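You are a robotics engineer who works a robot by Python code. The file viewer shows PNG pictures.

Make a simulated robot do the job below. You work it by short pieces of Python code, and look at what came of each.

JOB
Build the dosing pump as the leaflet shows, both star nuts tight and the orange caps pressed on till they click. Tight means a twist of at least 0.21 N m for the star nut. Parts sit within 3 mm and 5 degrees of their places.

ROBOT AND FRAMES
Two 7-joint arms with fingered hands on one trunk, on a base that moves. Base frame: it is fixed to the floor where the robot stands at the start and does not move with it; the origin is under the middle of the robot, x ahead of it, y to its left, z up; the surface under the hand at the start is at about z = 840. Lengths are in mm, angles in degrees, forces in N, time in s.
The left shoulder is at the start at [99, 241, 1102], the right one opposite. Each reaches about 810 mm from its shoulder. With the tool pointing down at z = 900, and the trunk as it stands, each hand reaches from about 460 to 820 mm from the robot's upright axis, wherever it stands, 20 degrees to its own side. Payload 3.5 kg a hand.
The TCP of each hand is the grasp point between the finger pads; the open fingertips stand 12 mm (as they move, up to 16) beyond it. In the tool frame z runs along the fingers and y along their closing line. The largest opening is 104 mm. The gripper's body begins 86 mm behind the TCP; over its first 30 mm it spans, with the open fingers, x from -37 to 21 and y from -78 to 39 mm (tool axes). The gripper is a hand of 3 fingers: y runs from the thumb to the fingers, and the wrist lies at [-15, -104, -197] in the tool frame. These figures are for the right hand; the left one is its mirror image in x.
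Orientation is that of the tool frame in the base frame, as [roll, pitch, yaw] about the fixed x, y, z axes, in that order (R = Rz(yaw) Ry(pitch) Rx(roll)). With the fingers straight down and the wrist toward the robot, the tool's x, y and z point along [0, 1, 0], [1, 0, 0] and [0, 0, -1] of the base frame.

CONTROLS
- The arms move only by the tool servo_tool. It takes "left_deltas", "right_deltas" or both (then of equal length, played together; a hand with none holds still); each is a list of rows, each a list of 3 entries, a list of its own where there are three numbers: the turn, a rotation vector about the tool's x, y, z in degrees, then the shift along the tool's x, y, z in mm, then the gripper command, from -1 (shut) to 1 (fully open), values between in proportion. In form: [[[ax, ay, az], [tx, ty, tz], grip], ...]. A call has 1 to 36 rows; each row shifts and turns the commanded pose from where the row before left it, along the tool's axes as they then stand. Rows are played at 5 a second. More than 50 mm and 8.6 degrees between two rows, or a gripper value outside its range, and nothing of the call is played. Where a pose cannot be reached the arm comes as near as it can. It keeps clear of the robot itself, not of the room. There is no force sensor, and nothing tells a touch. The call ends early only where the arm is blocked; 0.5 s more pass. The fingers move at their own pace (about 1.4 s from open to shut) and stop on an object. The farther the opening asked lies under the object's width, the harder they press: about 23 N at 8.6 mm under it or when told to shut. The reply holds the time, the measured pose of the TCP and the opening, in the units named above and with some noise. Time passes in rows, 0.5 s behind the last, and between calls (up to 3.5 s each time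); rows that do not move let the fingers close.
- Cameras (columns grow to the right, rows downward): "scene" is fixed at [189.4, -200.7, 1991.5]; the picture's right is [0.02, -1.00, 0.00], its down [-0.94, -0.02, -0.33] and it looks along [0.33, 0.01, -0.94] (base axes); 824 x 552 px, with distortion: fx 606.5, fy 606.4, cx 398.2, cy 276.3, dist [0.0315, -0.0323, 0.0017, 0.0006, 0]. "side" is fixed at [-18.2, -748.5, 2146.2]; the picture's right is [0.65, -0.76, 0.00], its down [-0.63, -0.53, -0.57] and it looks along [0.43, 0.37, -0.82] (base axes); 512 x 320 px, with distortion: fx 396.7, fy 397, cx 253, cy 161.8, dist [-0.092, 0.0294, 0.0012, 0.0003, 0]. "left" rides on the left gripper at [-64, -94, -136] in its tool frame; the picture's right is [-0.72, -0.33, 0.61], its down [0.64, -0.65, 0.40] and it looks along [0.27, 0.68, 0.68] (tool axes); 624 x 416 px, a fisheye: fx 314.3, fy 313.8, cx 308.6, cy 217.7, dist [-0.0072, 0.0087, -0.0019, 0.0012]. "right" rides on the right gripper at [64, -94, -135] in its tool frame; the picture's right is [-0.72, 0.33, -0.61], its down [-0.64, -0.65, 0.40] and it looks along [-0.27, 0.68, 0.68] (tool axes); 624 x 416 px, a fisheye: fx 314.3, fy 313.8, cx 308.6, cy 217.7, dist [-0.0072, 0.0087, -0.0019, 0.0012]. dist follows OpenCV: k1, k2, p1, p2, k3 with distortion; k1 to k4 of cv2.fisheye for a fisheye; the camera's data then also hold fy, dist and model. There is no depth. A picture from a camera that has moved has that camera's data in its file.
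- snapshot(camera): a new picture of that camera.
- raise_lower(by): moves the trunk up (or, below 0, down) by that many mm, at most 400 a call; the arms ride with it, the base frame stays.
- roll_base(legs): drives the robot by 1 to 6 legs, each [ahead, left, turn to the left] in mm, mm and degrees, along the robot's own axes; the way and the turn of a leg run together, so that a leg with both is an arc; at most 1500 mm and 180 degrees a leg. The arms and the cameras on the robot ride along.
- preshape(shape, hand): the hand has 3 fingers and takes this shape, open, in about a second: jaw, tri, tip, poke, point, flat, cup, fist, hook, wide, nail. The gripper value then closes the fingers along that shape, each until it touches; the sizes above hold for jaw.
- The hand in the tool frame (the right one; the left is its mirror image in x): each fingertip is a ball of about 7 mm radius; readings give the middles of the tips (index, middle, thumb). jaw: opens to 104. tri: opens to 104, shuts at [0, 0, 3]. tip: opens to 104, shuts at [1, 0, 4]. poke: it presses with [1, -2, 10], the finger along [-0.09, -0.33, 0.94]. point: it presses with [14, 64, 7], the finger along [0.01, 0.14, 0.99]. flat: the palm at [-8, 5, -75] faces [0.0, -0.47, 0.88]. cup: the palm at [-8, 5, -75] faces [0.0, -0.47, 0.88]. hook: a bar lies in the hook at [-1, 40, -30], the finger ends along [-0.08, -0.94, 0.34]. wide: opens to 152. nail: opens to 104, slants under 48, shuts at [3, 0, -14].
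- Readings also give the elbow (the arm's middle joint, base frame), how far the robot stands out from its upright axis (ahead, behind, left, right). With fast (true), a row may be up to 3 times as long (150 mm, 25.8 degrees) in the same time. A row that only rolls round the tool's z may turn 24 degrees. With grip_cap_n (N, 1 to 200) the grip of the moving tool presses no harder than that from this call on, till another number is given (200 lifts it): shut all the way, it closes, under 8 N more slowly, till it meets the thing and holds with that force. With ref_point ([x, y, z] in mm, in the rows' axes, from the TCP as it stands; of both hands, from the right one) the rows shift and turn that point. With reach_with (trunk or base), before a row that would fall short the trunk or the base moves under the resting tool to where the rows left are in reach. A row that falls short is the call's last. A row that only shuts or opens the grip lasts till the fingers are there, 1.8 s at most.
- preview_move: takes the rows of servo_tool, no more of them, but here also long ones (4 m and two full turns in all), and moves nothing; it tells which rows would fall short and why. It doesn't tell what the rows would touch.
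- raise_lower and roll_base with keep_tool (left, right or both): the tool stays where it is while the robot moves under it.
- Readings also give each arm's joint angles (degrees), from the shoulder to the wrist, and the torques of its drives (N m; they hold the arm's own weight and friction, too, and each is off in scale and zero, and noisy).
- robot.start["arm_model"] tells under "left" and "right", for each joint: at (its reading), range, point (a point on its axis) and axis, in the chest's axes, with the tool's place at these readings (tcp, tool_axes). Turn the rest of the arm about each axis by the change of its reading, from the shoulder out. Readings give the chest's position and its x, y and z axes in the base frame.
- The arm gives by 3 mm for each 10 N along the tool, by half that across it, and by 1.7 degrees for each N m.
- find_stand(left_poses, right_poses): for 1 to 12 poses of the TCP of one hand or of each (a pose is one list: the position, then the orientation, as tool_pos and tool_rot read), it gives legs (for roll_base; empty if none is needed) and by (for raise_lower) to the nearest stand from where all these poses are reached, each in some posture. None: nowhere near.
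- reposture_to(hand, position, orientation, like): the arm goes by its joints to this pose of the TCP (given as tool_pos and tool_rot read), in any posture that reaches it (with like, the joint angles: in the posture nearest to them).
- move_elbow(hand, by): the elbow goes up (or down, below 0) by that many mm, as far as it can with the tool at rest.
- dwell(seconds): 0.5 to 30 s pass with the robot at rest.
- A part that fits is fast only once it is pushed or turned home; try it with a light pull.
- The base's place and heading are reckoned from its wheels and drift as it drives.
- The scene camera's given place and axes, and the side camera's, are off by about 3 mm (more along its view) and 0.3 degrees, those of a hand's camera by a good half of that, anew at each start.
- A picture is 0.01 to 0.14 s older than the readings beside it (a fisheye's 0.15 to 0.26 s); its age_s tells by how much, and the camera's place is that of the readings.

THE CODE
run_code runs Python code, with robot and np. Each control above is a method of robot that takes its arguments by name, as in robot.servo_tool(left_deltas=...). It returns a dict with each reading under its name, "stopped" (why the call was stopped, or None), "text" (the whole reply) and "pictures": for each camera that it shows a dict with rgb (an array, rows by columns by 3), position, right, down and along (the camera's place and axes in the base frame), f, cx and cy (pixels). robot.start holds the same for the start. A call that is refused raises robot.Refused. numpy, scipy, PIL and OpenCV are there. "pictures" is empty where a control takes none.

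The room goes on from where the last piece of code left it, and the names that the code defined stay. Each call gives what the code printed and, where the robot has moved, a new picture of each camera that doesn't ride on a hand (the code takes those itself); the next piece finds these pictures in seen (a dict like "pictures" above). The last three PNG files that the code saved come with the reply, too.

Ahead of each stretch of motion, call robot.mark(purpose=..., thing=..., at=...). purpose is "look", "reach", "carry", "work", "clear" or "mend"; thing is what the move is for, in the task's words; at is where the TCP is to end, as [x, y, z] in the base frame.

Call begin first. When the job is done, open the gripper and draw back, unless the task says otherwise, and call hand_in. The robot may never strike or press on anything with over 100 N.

Request:
begin()

```text
The code runs in /workdir/runs/start0.
time: 0.0
left_tool_pos: [476.6, 88.0, 1234.6]
left_tool_rot: [180.0, -0.1, 90.0]
left_width: 103.9
left_shape: jaw
left_fingertips: [[-5.7, 58.1, 2.5], [10.8, 59.3, 4.0], [-0.1, -58.7, 1.3]]
left_joint angles: [134.0, 20.9, -62.7, 90.2, 84.1, -115.2, 66.7]
left_joint torques: [12.01, 0.05, 2.76, -2.22, -0.25, 0.47, 0.12]
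left_elbow: [341.0, 324.4, 1266.7]
right_tool_pos: [470.3, -331.4, 1163.9]
right_tool_rot: [-180.0, 0.0, 90.0]
right_width: 103.6
right_shape: jaw
right_fingertips: [[6.2, 57.7, 2.7], [-10.9, 59.7, 3.6], [0.0, -58.7, 1.9]]
right_joint angles: [109.1, 59.1, -41.0, 108.2, 81.4, -115.2, 40.6]
right_joint torques: [9.37, -1.13, 3.22, -0.66, -0.35, 0.25, -0.01]
right_elbow: [267.9, -489.4, 1140.6]
trunk travel left (down, up): [-200.0, 554.0]
robot x, y, heading: [0.4, 1.9, 0.1]
stands out: [553.0, 240.0, 397.0, 566.0]
chest position: [79.9, -0.2, 1105.5]
chest axes: [[0.9752, 0.0, -0.2213], [0.0, 1.0, 0.0], [0.2213, 0.0, 0.9752]]
at 0 s; pictures: scene, side
```

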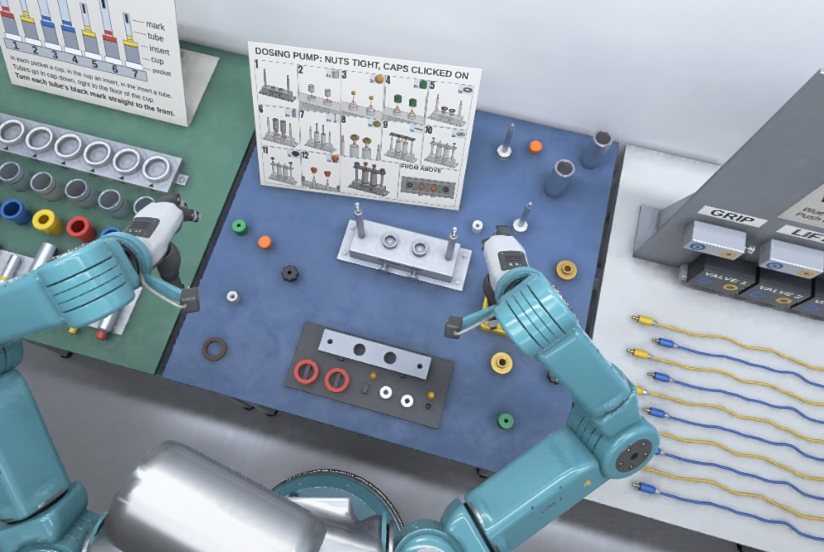

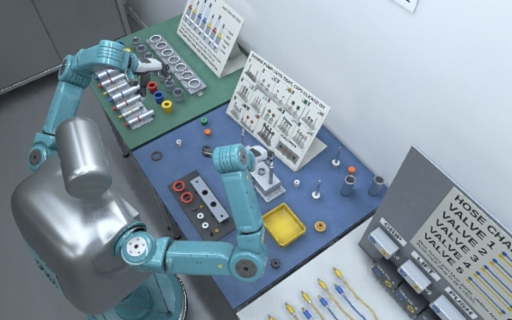

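```python
import cv2, os
from PIL import Image
print(os.getcwd())
print(robot.start.keys())
for k,v in robot.start.items():
    if k not in ('pictures','text'): print(k, v)
def save(name, rgb, s=1):
    im=Image.fromarray(rgb)
    if s!=1: im=im.resize((int(im.width*s),int(im.height*s)),Image.LANCZOS)
    im.save(name)
P={}
for c in ['scene','side','left','right']:
    r=robot.snapshot(camera=c)
    P[c]=r['pictures'][c]
    print(c,{k:v for k,v in P[c].items() if k!='rgb'})
save('l.png',P['left']['rgb'],2)
save('r.png',P['right']['rgb'],2)
save('leaf.png',P['scene']['rgb'][30:220,235:495],5)
```

```text
/workdir/runs/start0
dict_keys(['stopped', 'text', 'time', 'left_tool_pos', 'left_tool_rot', 'left_width', 'left_shape', 'left_fingertips', 'left_joint angles', 'left_joint torques', 'left_elbow', 'right_tool_pos', 'right_tool_rot', 'right_width', 'right_shape', 'right_fingertips', 'right_joint angles', 'right_joint torques', 'right_elbow', 'trunk travel left (down, up)', 'robot x, y, heading', 'stands out', 'chest position', 'chest axes', 'pictures', 'arm_model'])
stopped None
time 0.0
left_tool_pos [476.6, 88.0, 1234.6]
left_tool_rot [180.0, -0.1, 90.0]
left_width 103.9
left_shape jaw
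left_fingertips [[-5.7, 58.1, 2.5], [10.8, 59.3, 4.0], [-0.1, -58.7, 1.3]]
left_joint angles [134.0, 20.9, -62.7, 90.2, 84.1, -115.2, 66.7]
left_joint torques [12.01, 0.05, 2.76, -2.22, -0.25, 0.47, 0.12]
left_elbow [341.0, 324.4, 1266.7]
right_tool_pos [470.3, -331.4, 1163.9]
right_tool_rot [-180.0, 0.0, 90.0]
right_width 103.6
right_shape jaw
right_fingertips [[6.2, 57.7, 2.7], [-10.9, 59.7, 3.6], [0.0, -58.7, 1.9]]
right_joint angles [109.1, 59.1, -41.0, 108.2, 81.4, -115.2, 40.6]
right_joint torques [9.37, -1.13, 3.22, -0.66, -0.35, 0.25, -0.01]
right_elbow [267.9, -489.4, 1140.6]
trunk travel left (down, up) [-200.0, 554.0]
robot x, y, heading [0.4, 1.9, 0.1]
stands out [553.0, 240.0, 397.0, 566.0]
chest position [79.9, -0.2, 1105.5]
chest axes [[0.9752, 0.0, -0.2213], [0.0, 1.0, 0.0], [0.2213, 0.0, 0.9752]]
arm_model {'left': {'at': [133.98, 20.95, -62.66, 90.25, 84.12, -115.17, 66.67], 'range': [[-66.0, 170.0], [-23.0, 147.0], [-147.0, 147.0], [2.0, 144.0], [-164.0, 164.0], [-115.0, 115.0], [-172.0, 172.0]], 'point': [[20.0, 173.5, 0.0], [20.0, 240.5, 0.0], [80.8, 272.9, 58.7], [220.1, 324.5, 211.4], [231.1, 260.6, 279.0], [213.4, 103.3, 382.8], [255.4, 103.3, 347.2]], 'axis': [[0.0, -1.0, 0.0], [-0.6944, 0.0, 0.7196], [-0.672, -0.3575, -0.6485], [0.735, -0.429, -0.5252], [0.0933, 0.8311, -0.5483], [-0.5929, -0.396, -0.7012], [-0.7636, 0.0, 0.6457]], 'slides': [False, False, False, False, False, False, False], 'tcp': [358.9, 88.2, 213.5], 'tool_axes': [[0.0, 1.0, 0.0], [0.9752, 0.0, 0.2213], [0.2213, 0.0, -0.9752]]}, 'right': {'at': [109.09, 59.07, -41.05, 108.25, 81.35, -115.17, 40.59], 'range': [[-66.0, 170.0], [-23.0, 147.0], [-147.0, 147.0], [2.0, 144.0], [-164.0, 164.0], [-115.0, 115.0], [-172.0, 172.0]], 'point': [[20.0, -173.5, 0.0], [20.0, -240.5, 0.0], [64.0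, -318.1, 15.2], [174.7, -489.5, 76.5], [201.2, -457.4, 160.3], [223.7, -345.9, 311.6], [265.7, -345.9, 276.1]], 'axis': [[0.0, -1.0, 0.0], [0.3271, 0.0, -0.945], [0.4858, -0.8578, 0.1682], [-0.8261, -0.3877, 0.409], [0.1191, 0.5892, 0.7992], [0.4203, -0.7591, 0.497], [0.7634, -0.0001, -0.6459]], 'slides': [False, False, False, False, False, False, False], 'tcp': [369.2, -330.8, 142.3], 'tool_axes': [[-0.0001, 1.0, -0.0003], [0.9753, 0.0002, 0.221], [0.221, -0.0003, -0.9753]]}}
scene {'position': array([ 189.4, -200.7, 1991.5]), 'right': array([ 0.0192, -0.9998,  0.    ]), 'down': array([-0.9441, -0.0181, -0.3293]), 'along': array([ 0.3292,  0.0063, -0.9442]), 'f': 606.5, 'cx': 398.2, 'cy': 276.3, 'fy': 606.4, 'dist': array([ 0.0315, -0.0323,  0.0017,  0.0006,  0.    ]), 'model': 'radial', 'age_s': 0.105}
side {'position': array([ -18.2, -748.5, 2146.2]), 'right': array([ 0.6501, -0.7599,  0.    ]), 'down': array([-0.6251, -0.5348, -0.5686]), 'along': array([ 0.432 ,  0.3696, -0.8226]), 'f': 396.7, 'cx': 253.0, 'cy': 161.8, 'fy': 397.0, 'dist': array([-0.092 ,  0.0294,  0.0012,  0.0003,  0.    ]), 'model': 'radial', 'age_s': 0.076}
left {'position': array([ 382.1,   24.1, 1370.2]), 'right': array([-0.3261, -0.7203, -0.6123]), 'down': array([-0.6535,  0.6398, -0.4045]), 'along': array([ 0.6831,  0.2682, -0.6793]), 'f': 314.3, 'cx': 308.6, 'cy': 217.7, 'fy': 313.8, 'dist': array([-0.0072,  0.0087, -0.0019,  0.0012]), 'model': 'fisheye', 'age_s': 0.195}
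right {'position': array([ 378. , -266.6, 1298.7]), 'right': array([ 0.3262, -0.7185,  0.6142]), 'down': array([-0.6527, -0.6413, -0.4035]), 'along': array([ 0.6838, -0.2693, -0.6781]), 'f': 314.3, 'cx': 308.6, 'cy': 217.7, 'fy': 313.8, 'dist': array([-0.0072,  0.0087, -0.0019,  0.0012]), 'model': 'fisheye', 'age_s': 0.185}
at 0 s; pictures: l.png, r.png, leaf.png
```

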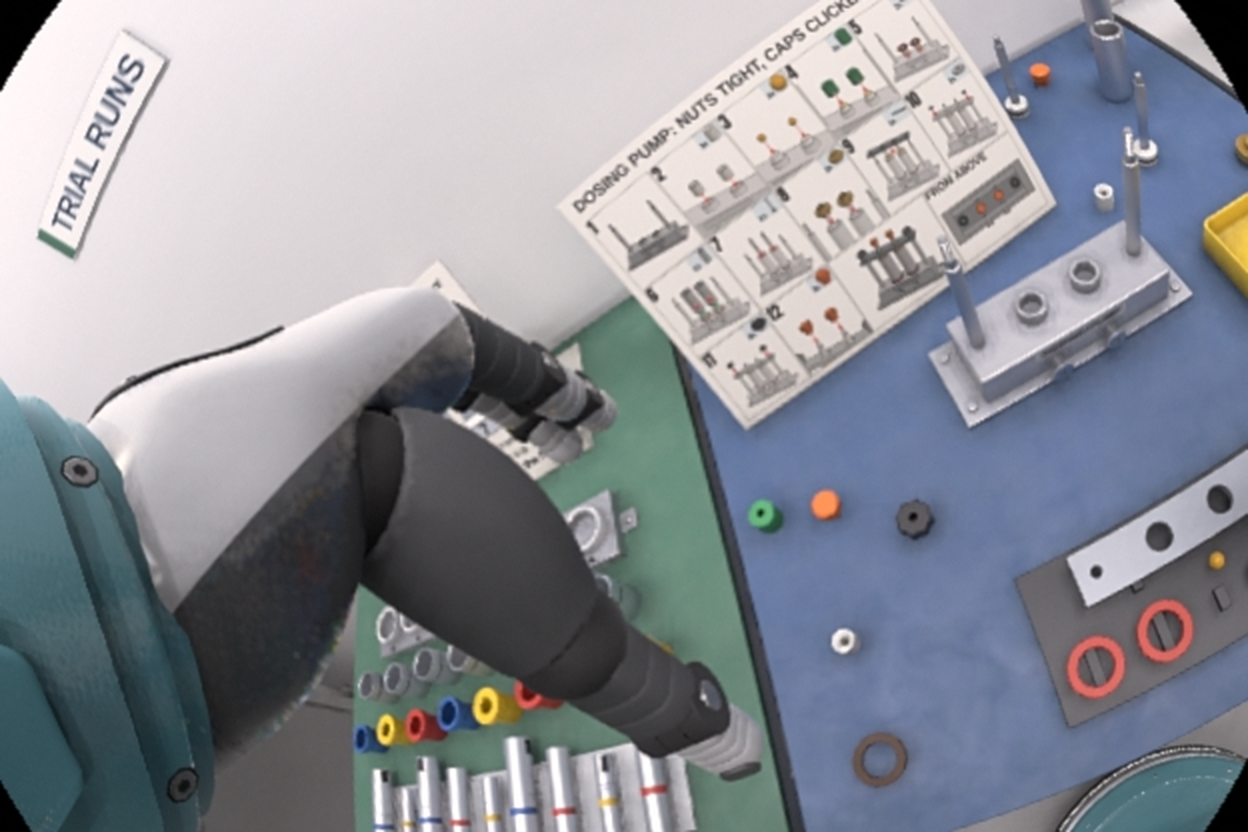

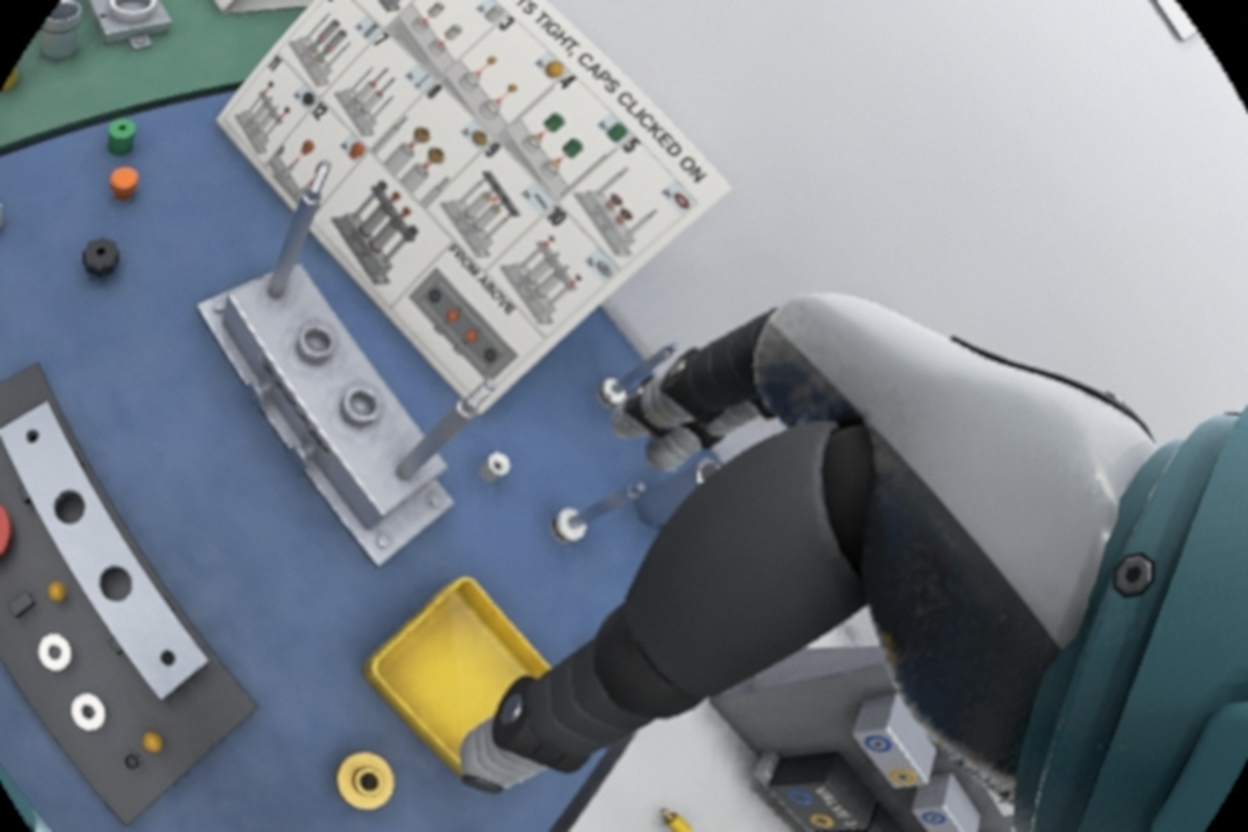

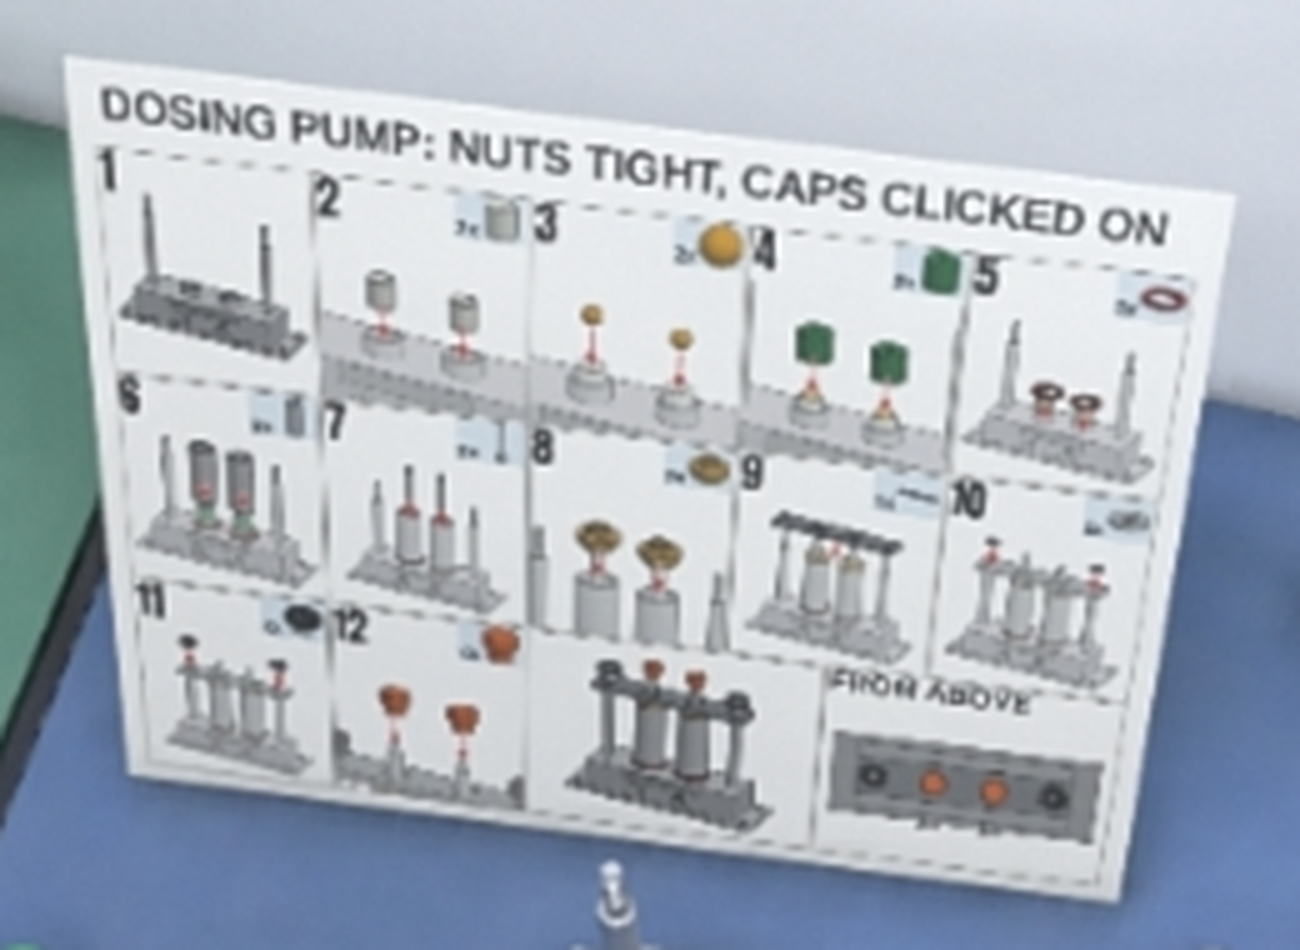

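```python
def snap(c,n=1):
    acc=None
    for i in range(n):
        r=robot.snapshot(camera=c); p=r['pictures'][c]
        a=p['rgb'].astype(np.float32)
        acc=a if acc is None else acc+a
    p=dict(p); p['rgb']=np.clip(acc/n+0.5,0,255).astype(np.uint8)
    return p
import time
t=time.time()
S0=snap('scene',8); print(time.time()-t)
r=robot.snapshot(camera='scene'); print(r.keys(), r.get('time'), r['text'])
save('a.png',S0['rgb'][200:450,180:460],5)
save('b.png',S0['rgb'][100:300,440:640],6)
save('c.png',S0['rgb'][280:480,400:640],5)
```

```text
6.656067848205566
dict_keys(['stopped', 'text', 'taken', 'pictures']) None taken
at 0 s; pictures: a.png, b.png, c.png
```

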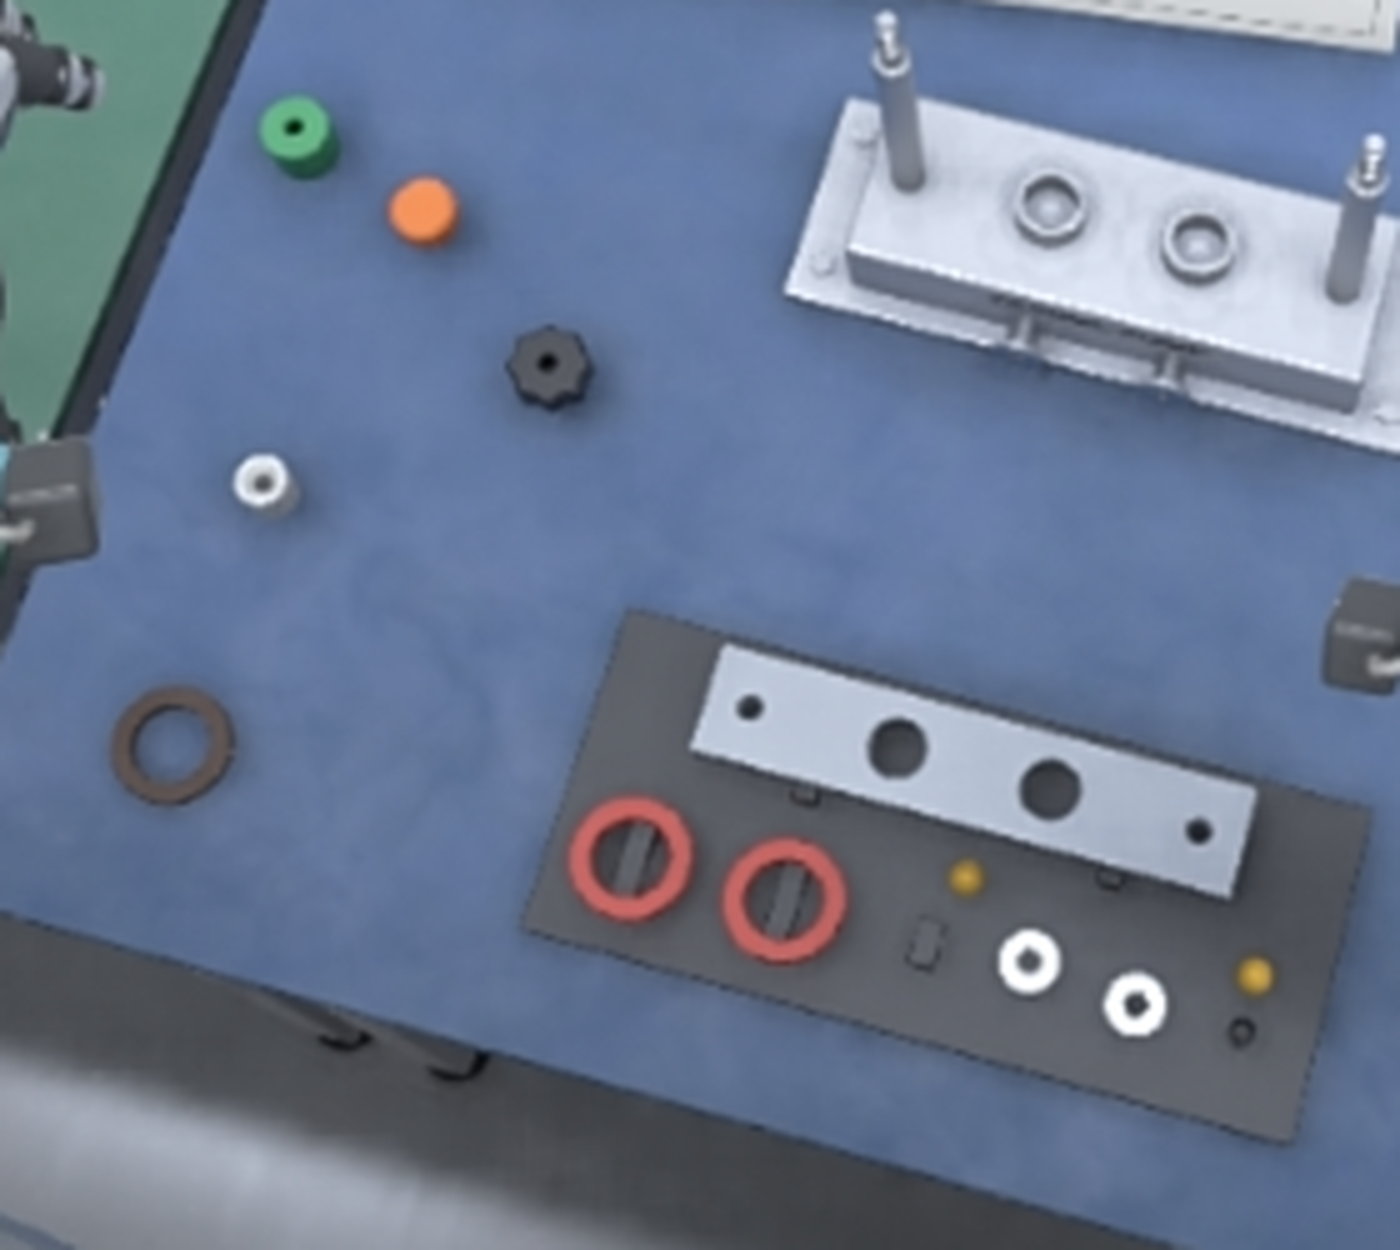

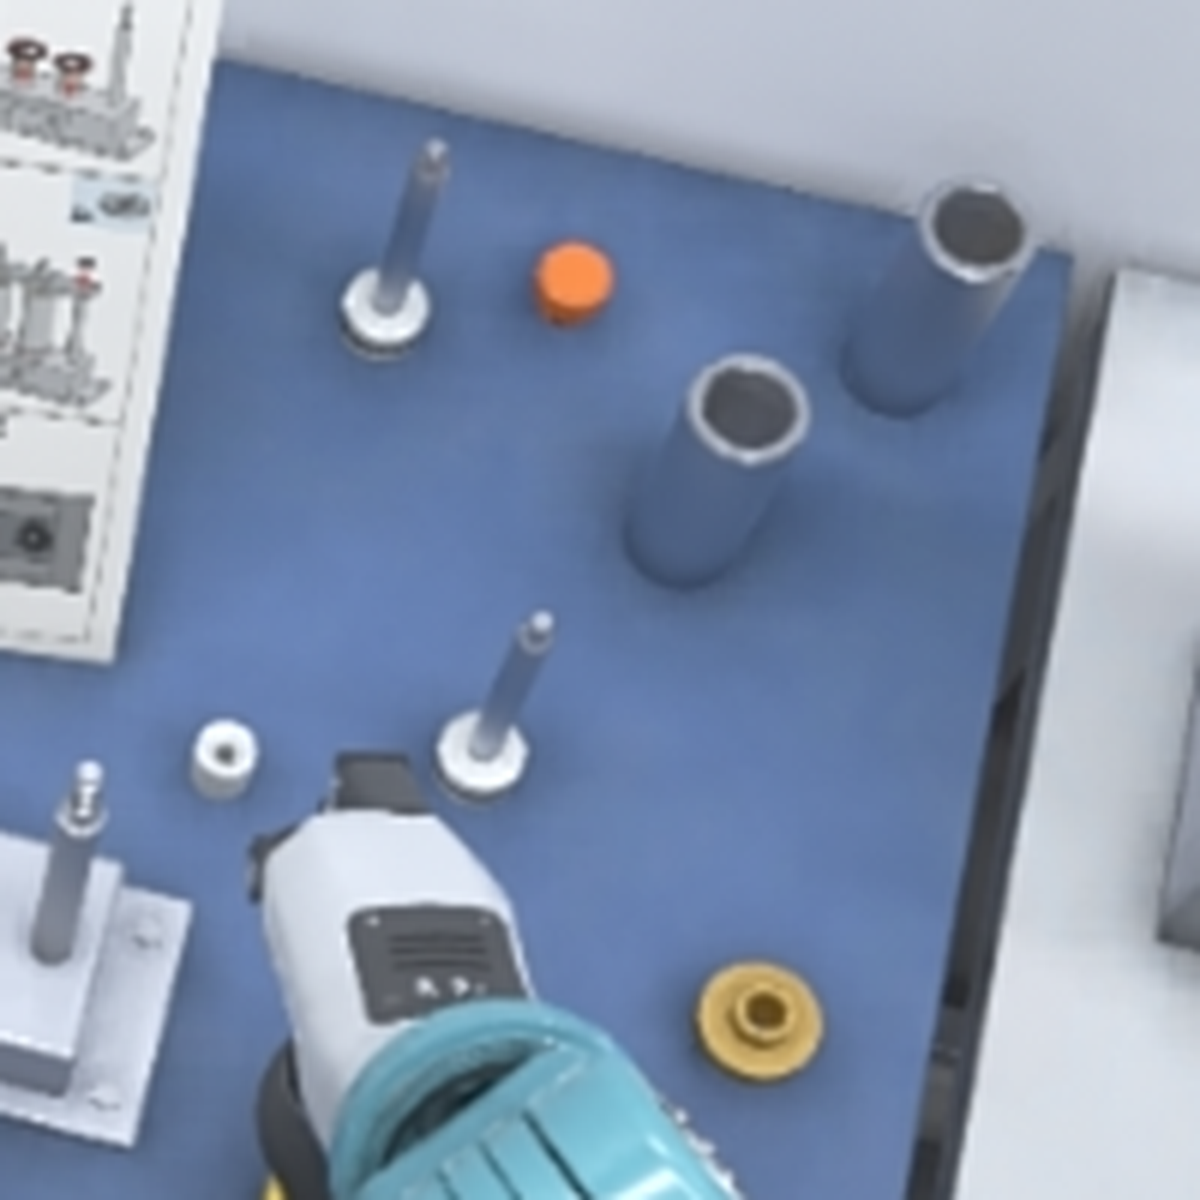

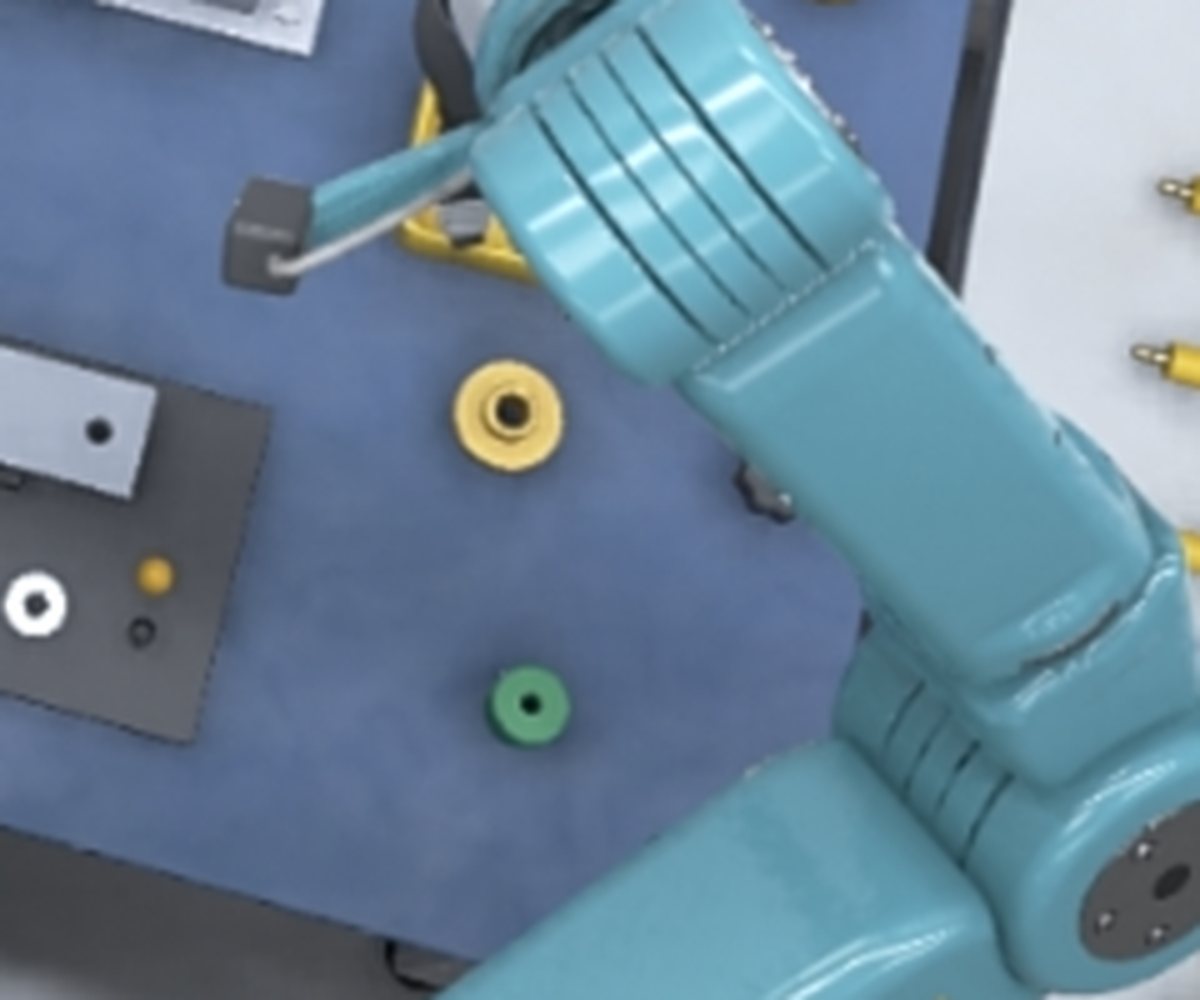

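```python
from scipy.spatial.transform import Rotation as Rot
from scipy.optimize import least_squares
np.set_printoptions(precision=2,suppress=True,linewidth=160)
def camR(p):
    R=np.array([p['right'],p['down'],p['along']],float)
    u,s,vt=np.linalg.svd(R); return u@vt
def Kof(p): return np.array([[p['f'],0,p['cx']],[0,p.get('fy',p['f']),p['cy']],[0,0,1.]])
def proj(p,X):
    X=np.atleast_2d(np.array(X,float))
    Xc=(X-p['position'])@camR(p).T
    if p['model']=='fisheye':
        r=np.hypot(Xc[:,0],Xc[:,1]); th=np.arctan2(r,Xc[:,2]); k=p['dist']
        thd=th*(1+k[0]*th**2+k[1]*th**4+k[2]*th**6+k[3]*th**8)
        s=thd/np.maximum(r,1e-9)
        return np.stack([p['f']*Xc[:,0]*s+p['cx'],p['fy']*Xc[:,1]*s+p['cy']],1)
    x=Xc[:,0]/Xc[:,2]; y=Xc[:,1]/Xc[:,2]; k1,k2,p1,p2,k3=p['dist']; r2=x*x+y*y
    d=1+k1*r2+k2*r2**2+k3*r2**3
    xd=x*d+2*p1*x*y+p2*(r2+2*x*x); yd=y*d+p1*(r2+2*y*y)+2*p2*x*y
    return np.stack([p['f']*xd+p['cx'],p['fy']*yd+p['cy']],1)
def ray(p,uv):
    uv=np.atleast_2d(np.array(uv,float))
    if p['model']=='fisheye':
        x=(uv[:,0]-p['cx'])/p['f']; y=(uv[:,1]-p['cy'])/p['fy']; thd=np.hypot(x,y); k=p['dist']; th=thd.copy()
        for i in range(12): th=thd/(1+k[0]*th**2+k[1]*th**4+k[2]*th**6+k[3]*th**8)
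        s=np.sin(th)/np.maximum(thd,1e-9)
        d=np.stack([x*s,y*s,np.cos(th)],1)
    else:
        n=cv2.undistortPoints(uv.reshape(-1,1,2),Kof(p),np.array(p['dist'])).reshape(-1,2)
        d=np.c_[n,np.ones(len(n))]; d/=np.linalg.norm(d,axis=1,keepdims=True)
    return d@camR(p)
def onz(p,uv,z):
    d=ray(p,uv); t=(z-p['position'][2])/d[:,2]
    X=p['position']+d*t[:,None]
    return X[0] if len(X)==1 else X
def tri(obs):
    A=np.zeros((3,3));b=np.zeros(3)
    for p,uv in obs:
        d=ray(p,uv)[0]; M=np.eye(3)-np.outer(d,d); A+=M; b+=M@p['position']
    X=np.linalg.solve(A,b)
    f=lambda X: np.concatenate([proj(p,X)[0]-np.array(uv) for p,uv in obs])
    s=least_squares(f,X); return s.x, s.fun
from PIL import ImageDraw
def crop(p,x0,y0,x1,y1,s,name,grid=10,pts=None,lines=None,gamma=1.0):
    rgb=p['rgb']
    M=np.array([[s,0,-x0*s],[0,s,-y0*s]],float)   # pixel centre (u,v) -> ((u-x0)*s,(v-y0)*s)
    a=cv2.warpAffine(rgb,M,(int((x1-x0)*s),int((y1-y0)*s)),flags=cv2.INTER_CUBIC)
    if gamma!=1: a=(255*(a/255.)**gamma).astype(np.uint8)
    im=Image.fromarray(a); d=ImageDraw.Draw(im)
    if grid:
        for u in range(int(np.ceil(x0/grid)*grid),int(x1),grid):
            d.line([((u-x0)*s,0),((u-x0)*s,8)],fill=(255,255,0)); d.text(((u-x0)*s+2,8),str(u),fill=(255,255,0))
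        for v in range(int(np.ceil(y0/grid)*grid),int(y1),grid):
            d.line([(0,(v-y0)*s),(8,(v-y0)*s)],fill=(255,255,0)); d.text((10,(v-y0)*s-5),str(v),fill=(255,255,0))
    if pts is not None:
        for q in np.atleast_2d(pts):
            x=(q[0]-x0)*s;y=(q[1]-y0)*s; d.line([(x-4,y),(x+4,y)],fill=(255,0,255)); d.line([(x,y-4),(x,y+4)],fill=(255,0,255))
    if lines is not None:
        for L in lines:
            d.line([((q[0]-x0)*s,(q[1]-y0)*s) for q in L],fill=(255,0,0),width=1)
    if name: im.save(name)
    return im
L0=snap('left',6); R0=snap('right',6); D0=snap('side',6)
crop(L0,440,0,624,230,6,'a.png')
crop(R0,80,60,360,300,5,'b.png')
crop(D0,140,100,400,300,5,'c.png')
```

```text
at 0 s; pictures: a.png, b.png, c.png
```

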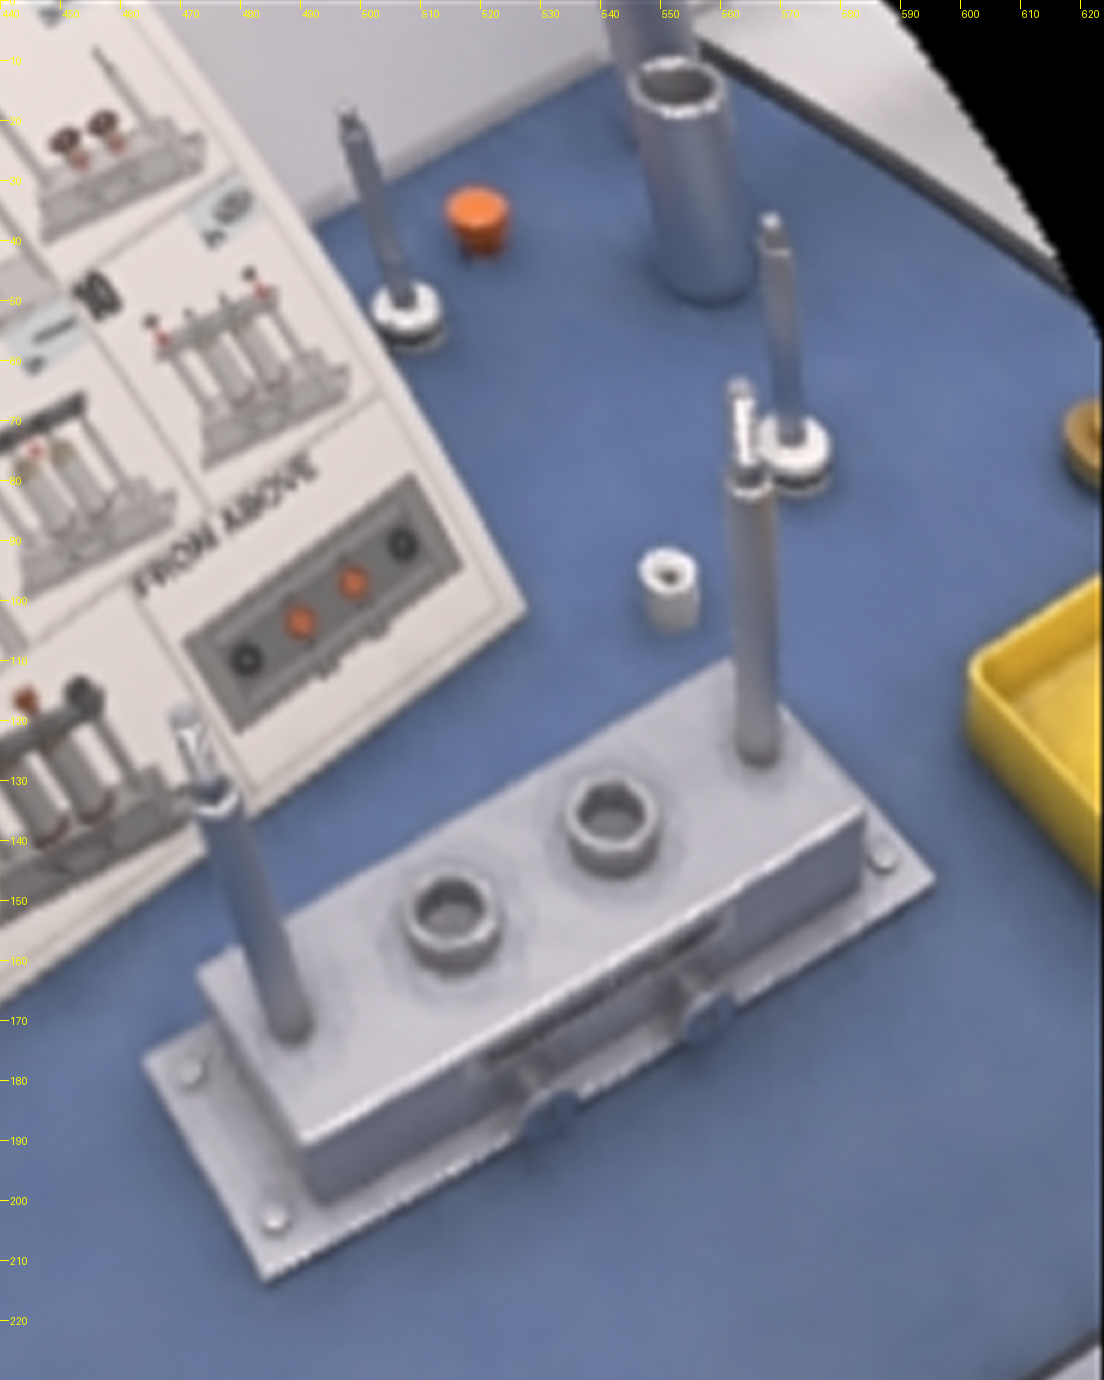

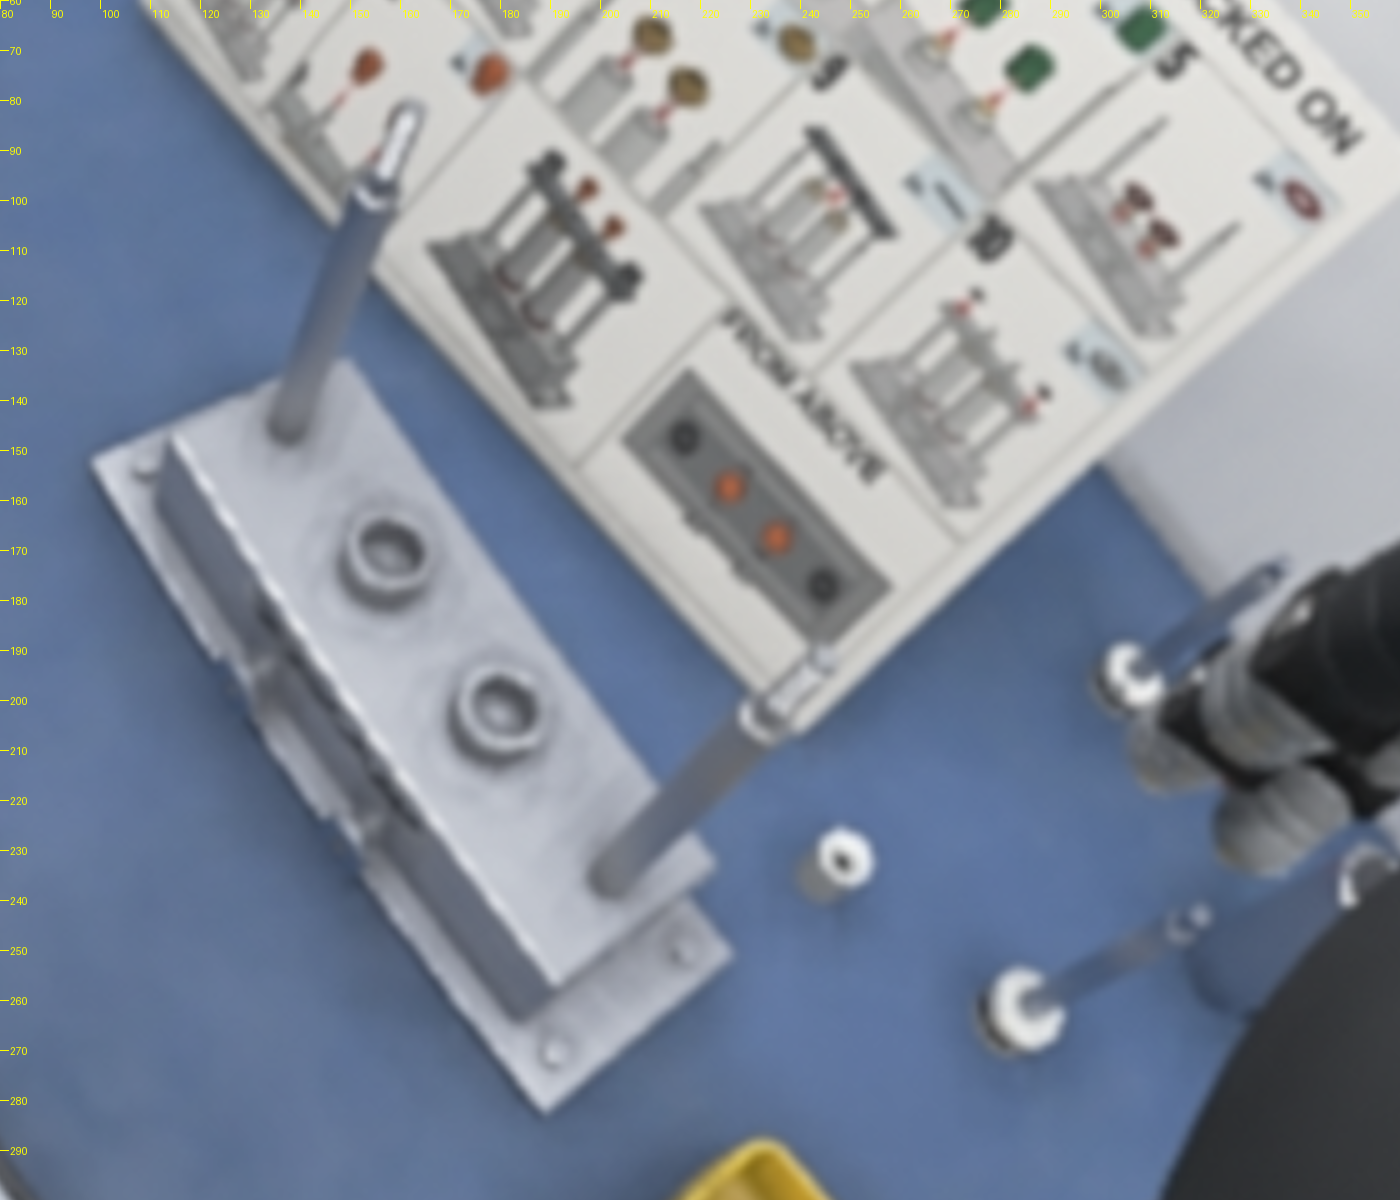

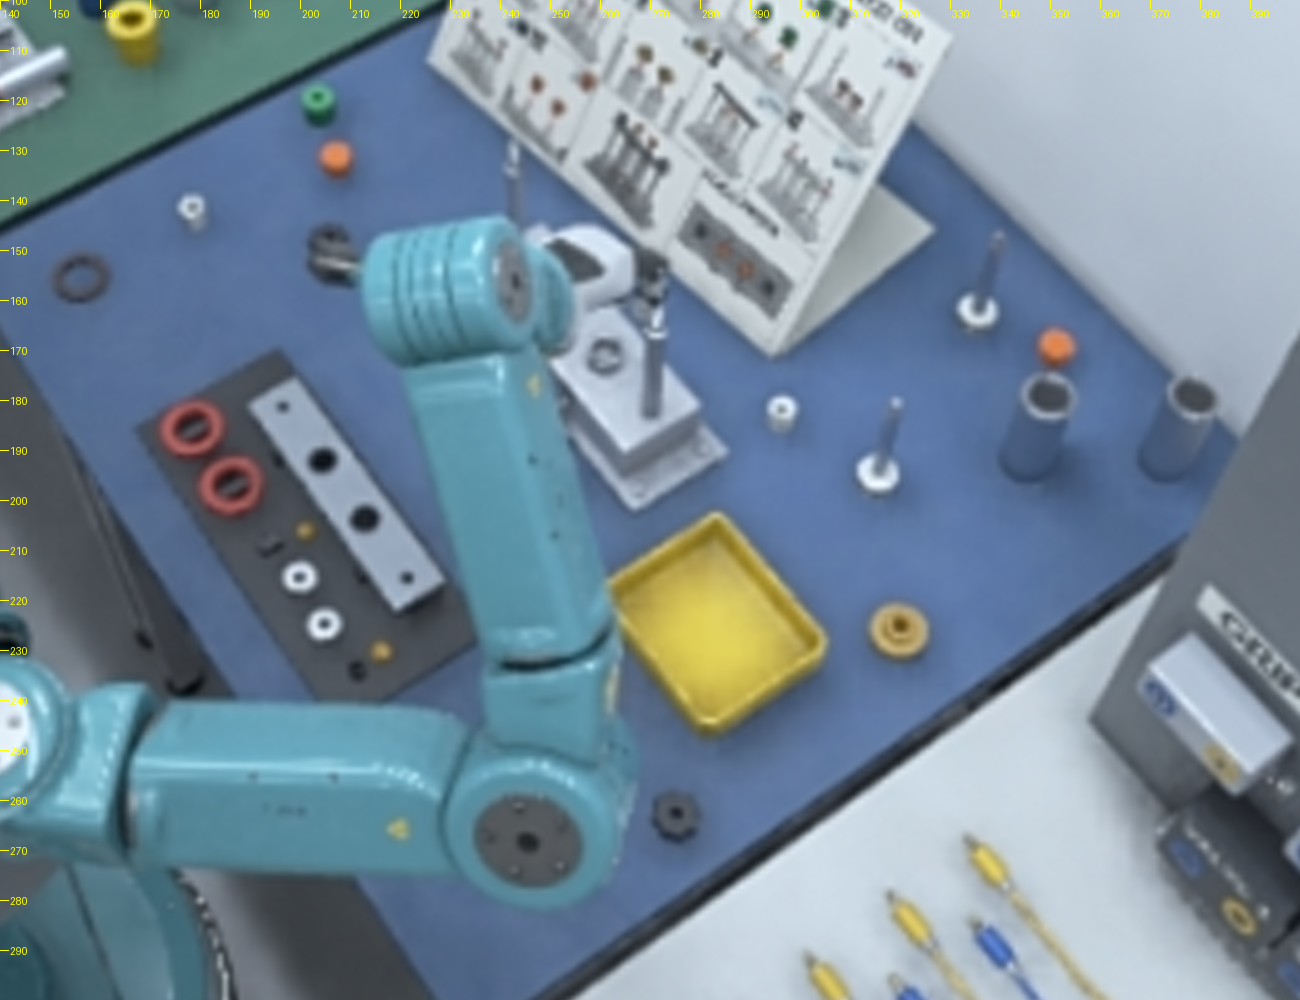

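```python
crop(L0,360,230,624,410,5,'a.png')
crop(R0,0,50,200,416,4,'b.png')
crop(S0,325,190,490,300,8,'c.png')
```

```text
at 0 s; pictures: a.png, b.png, c.png
```

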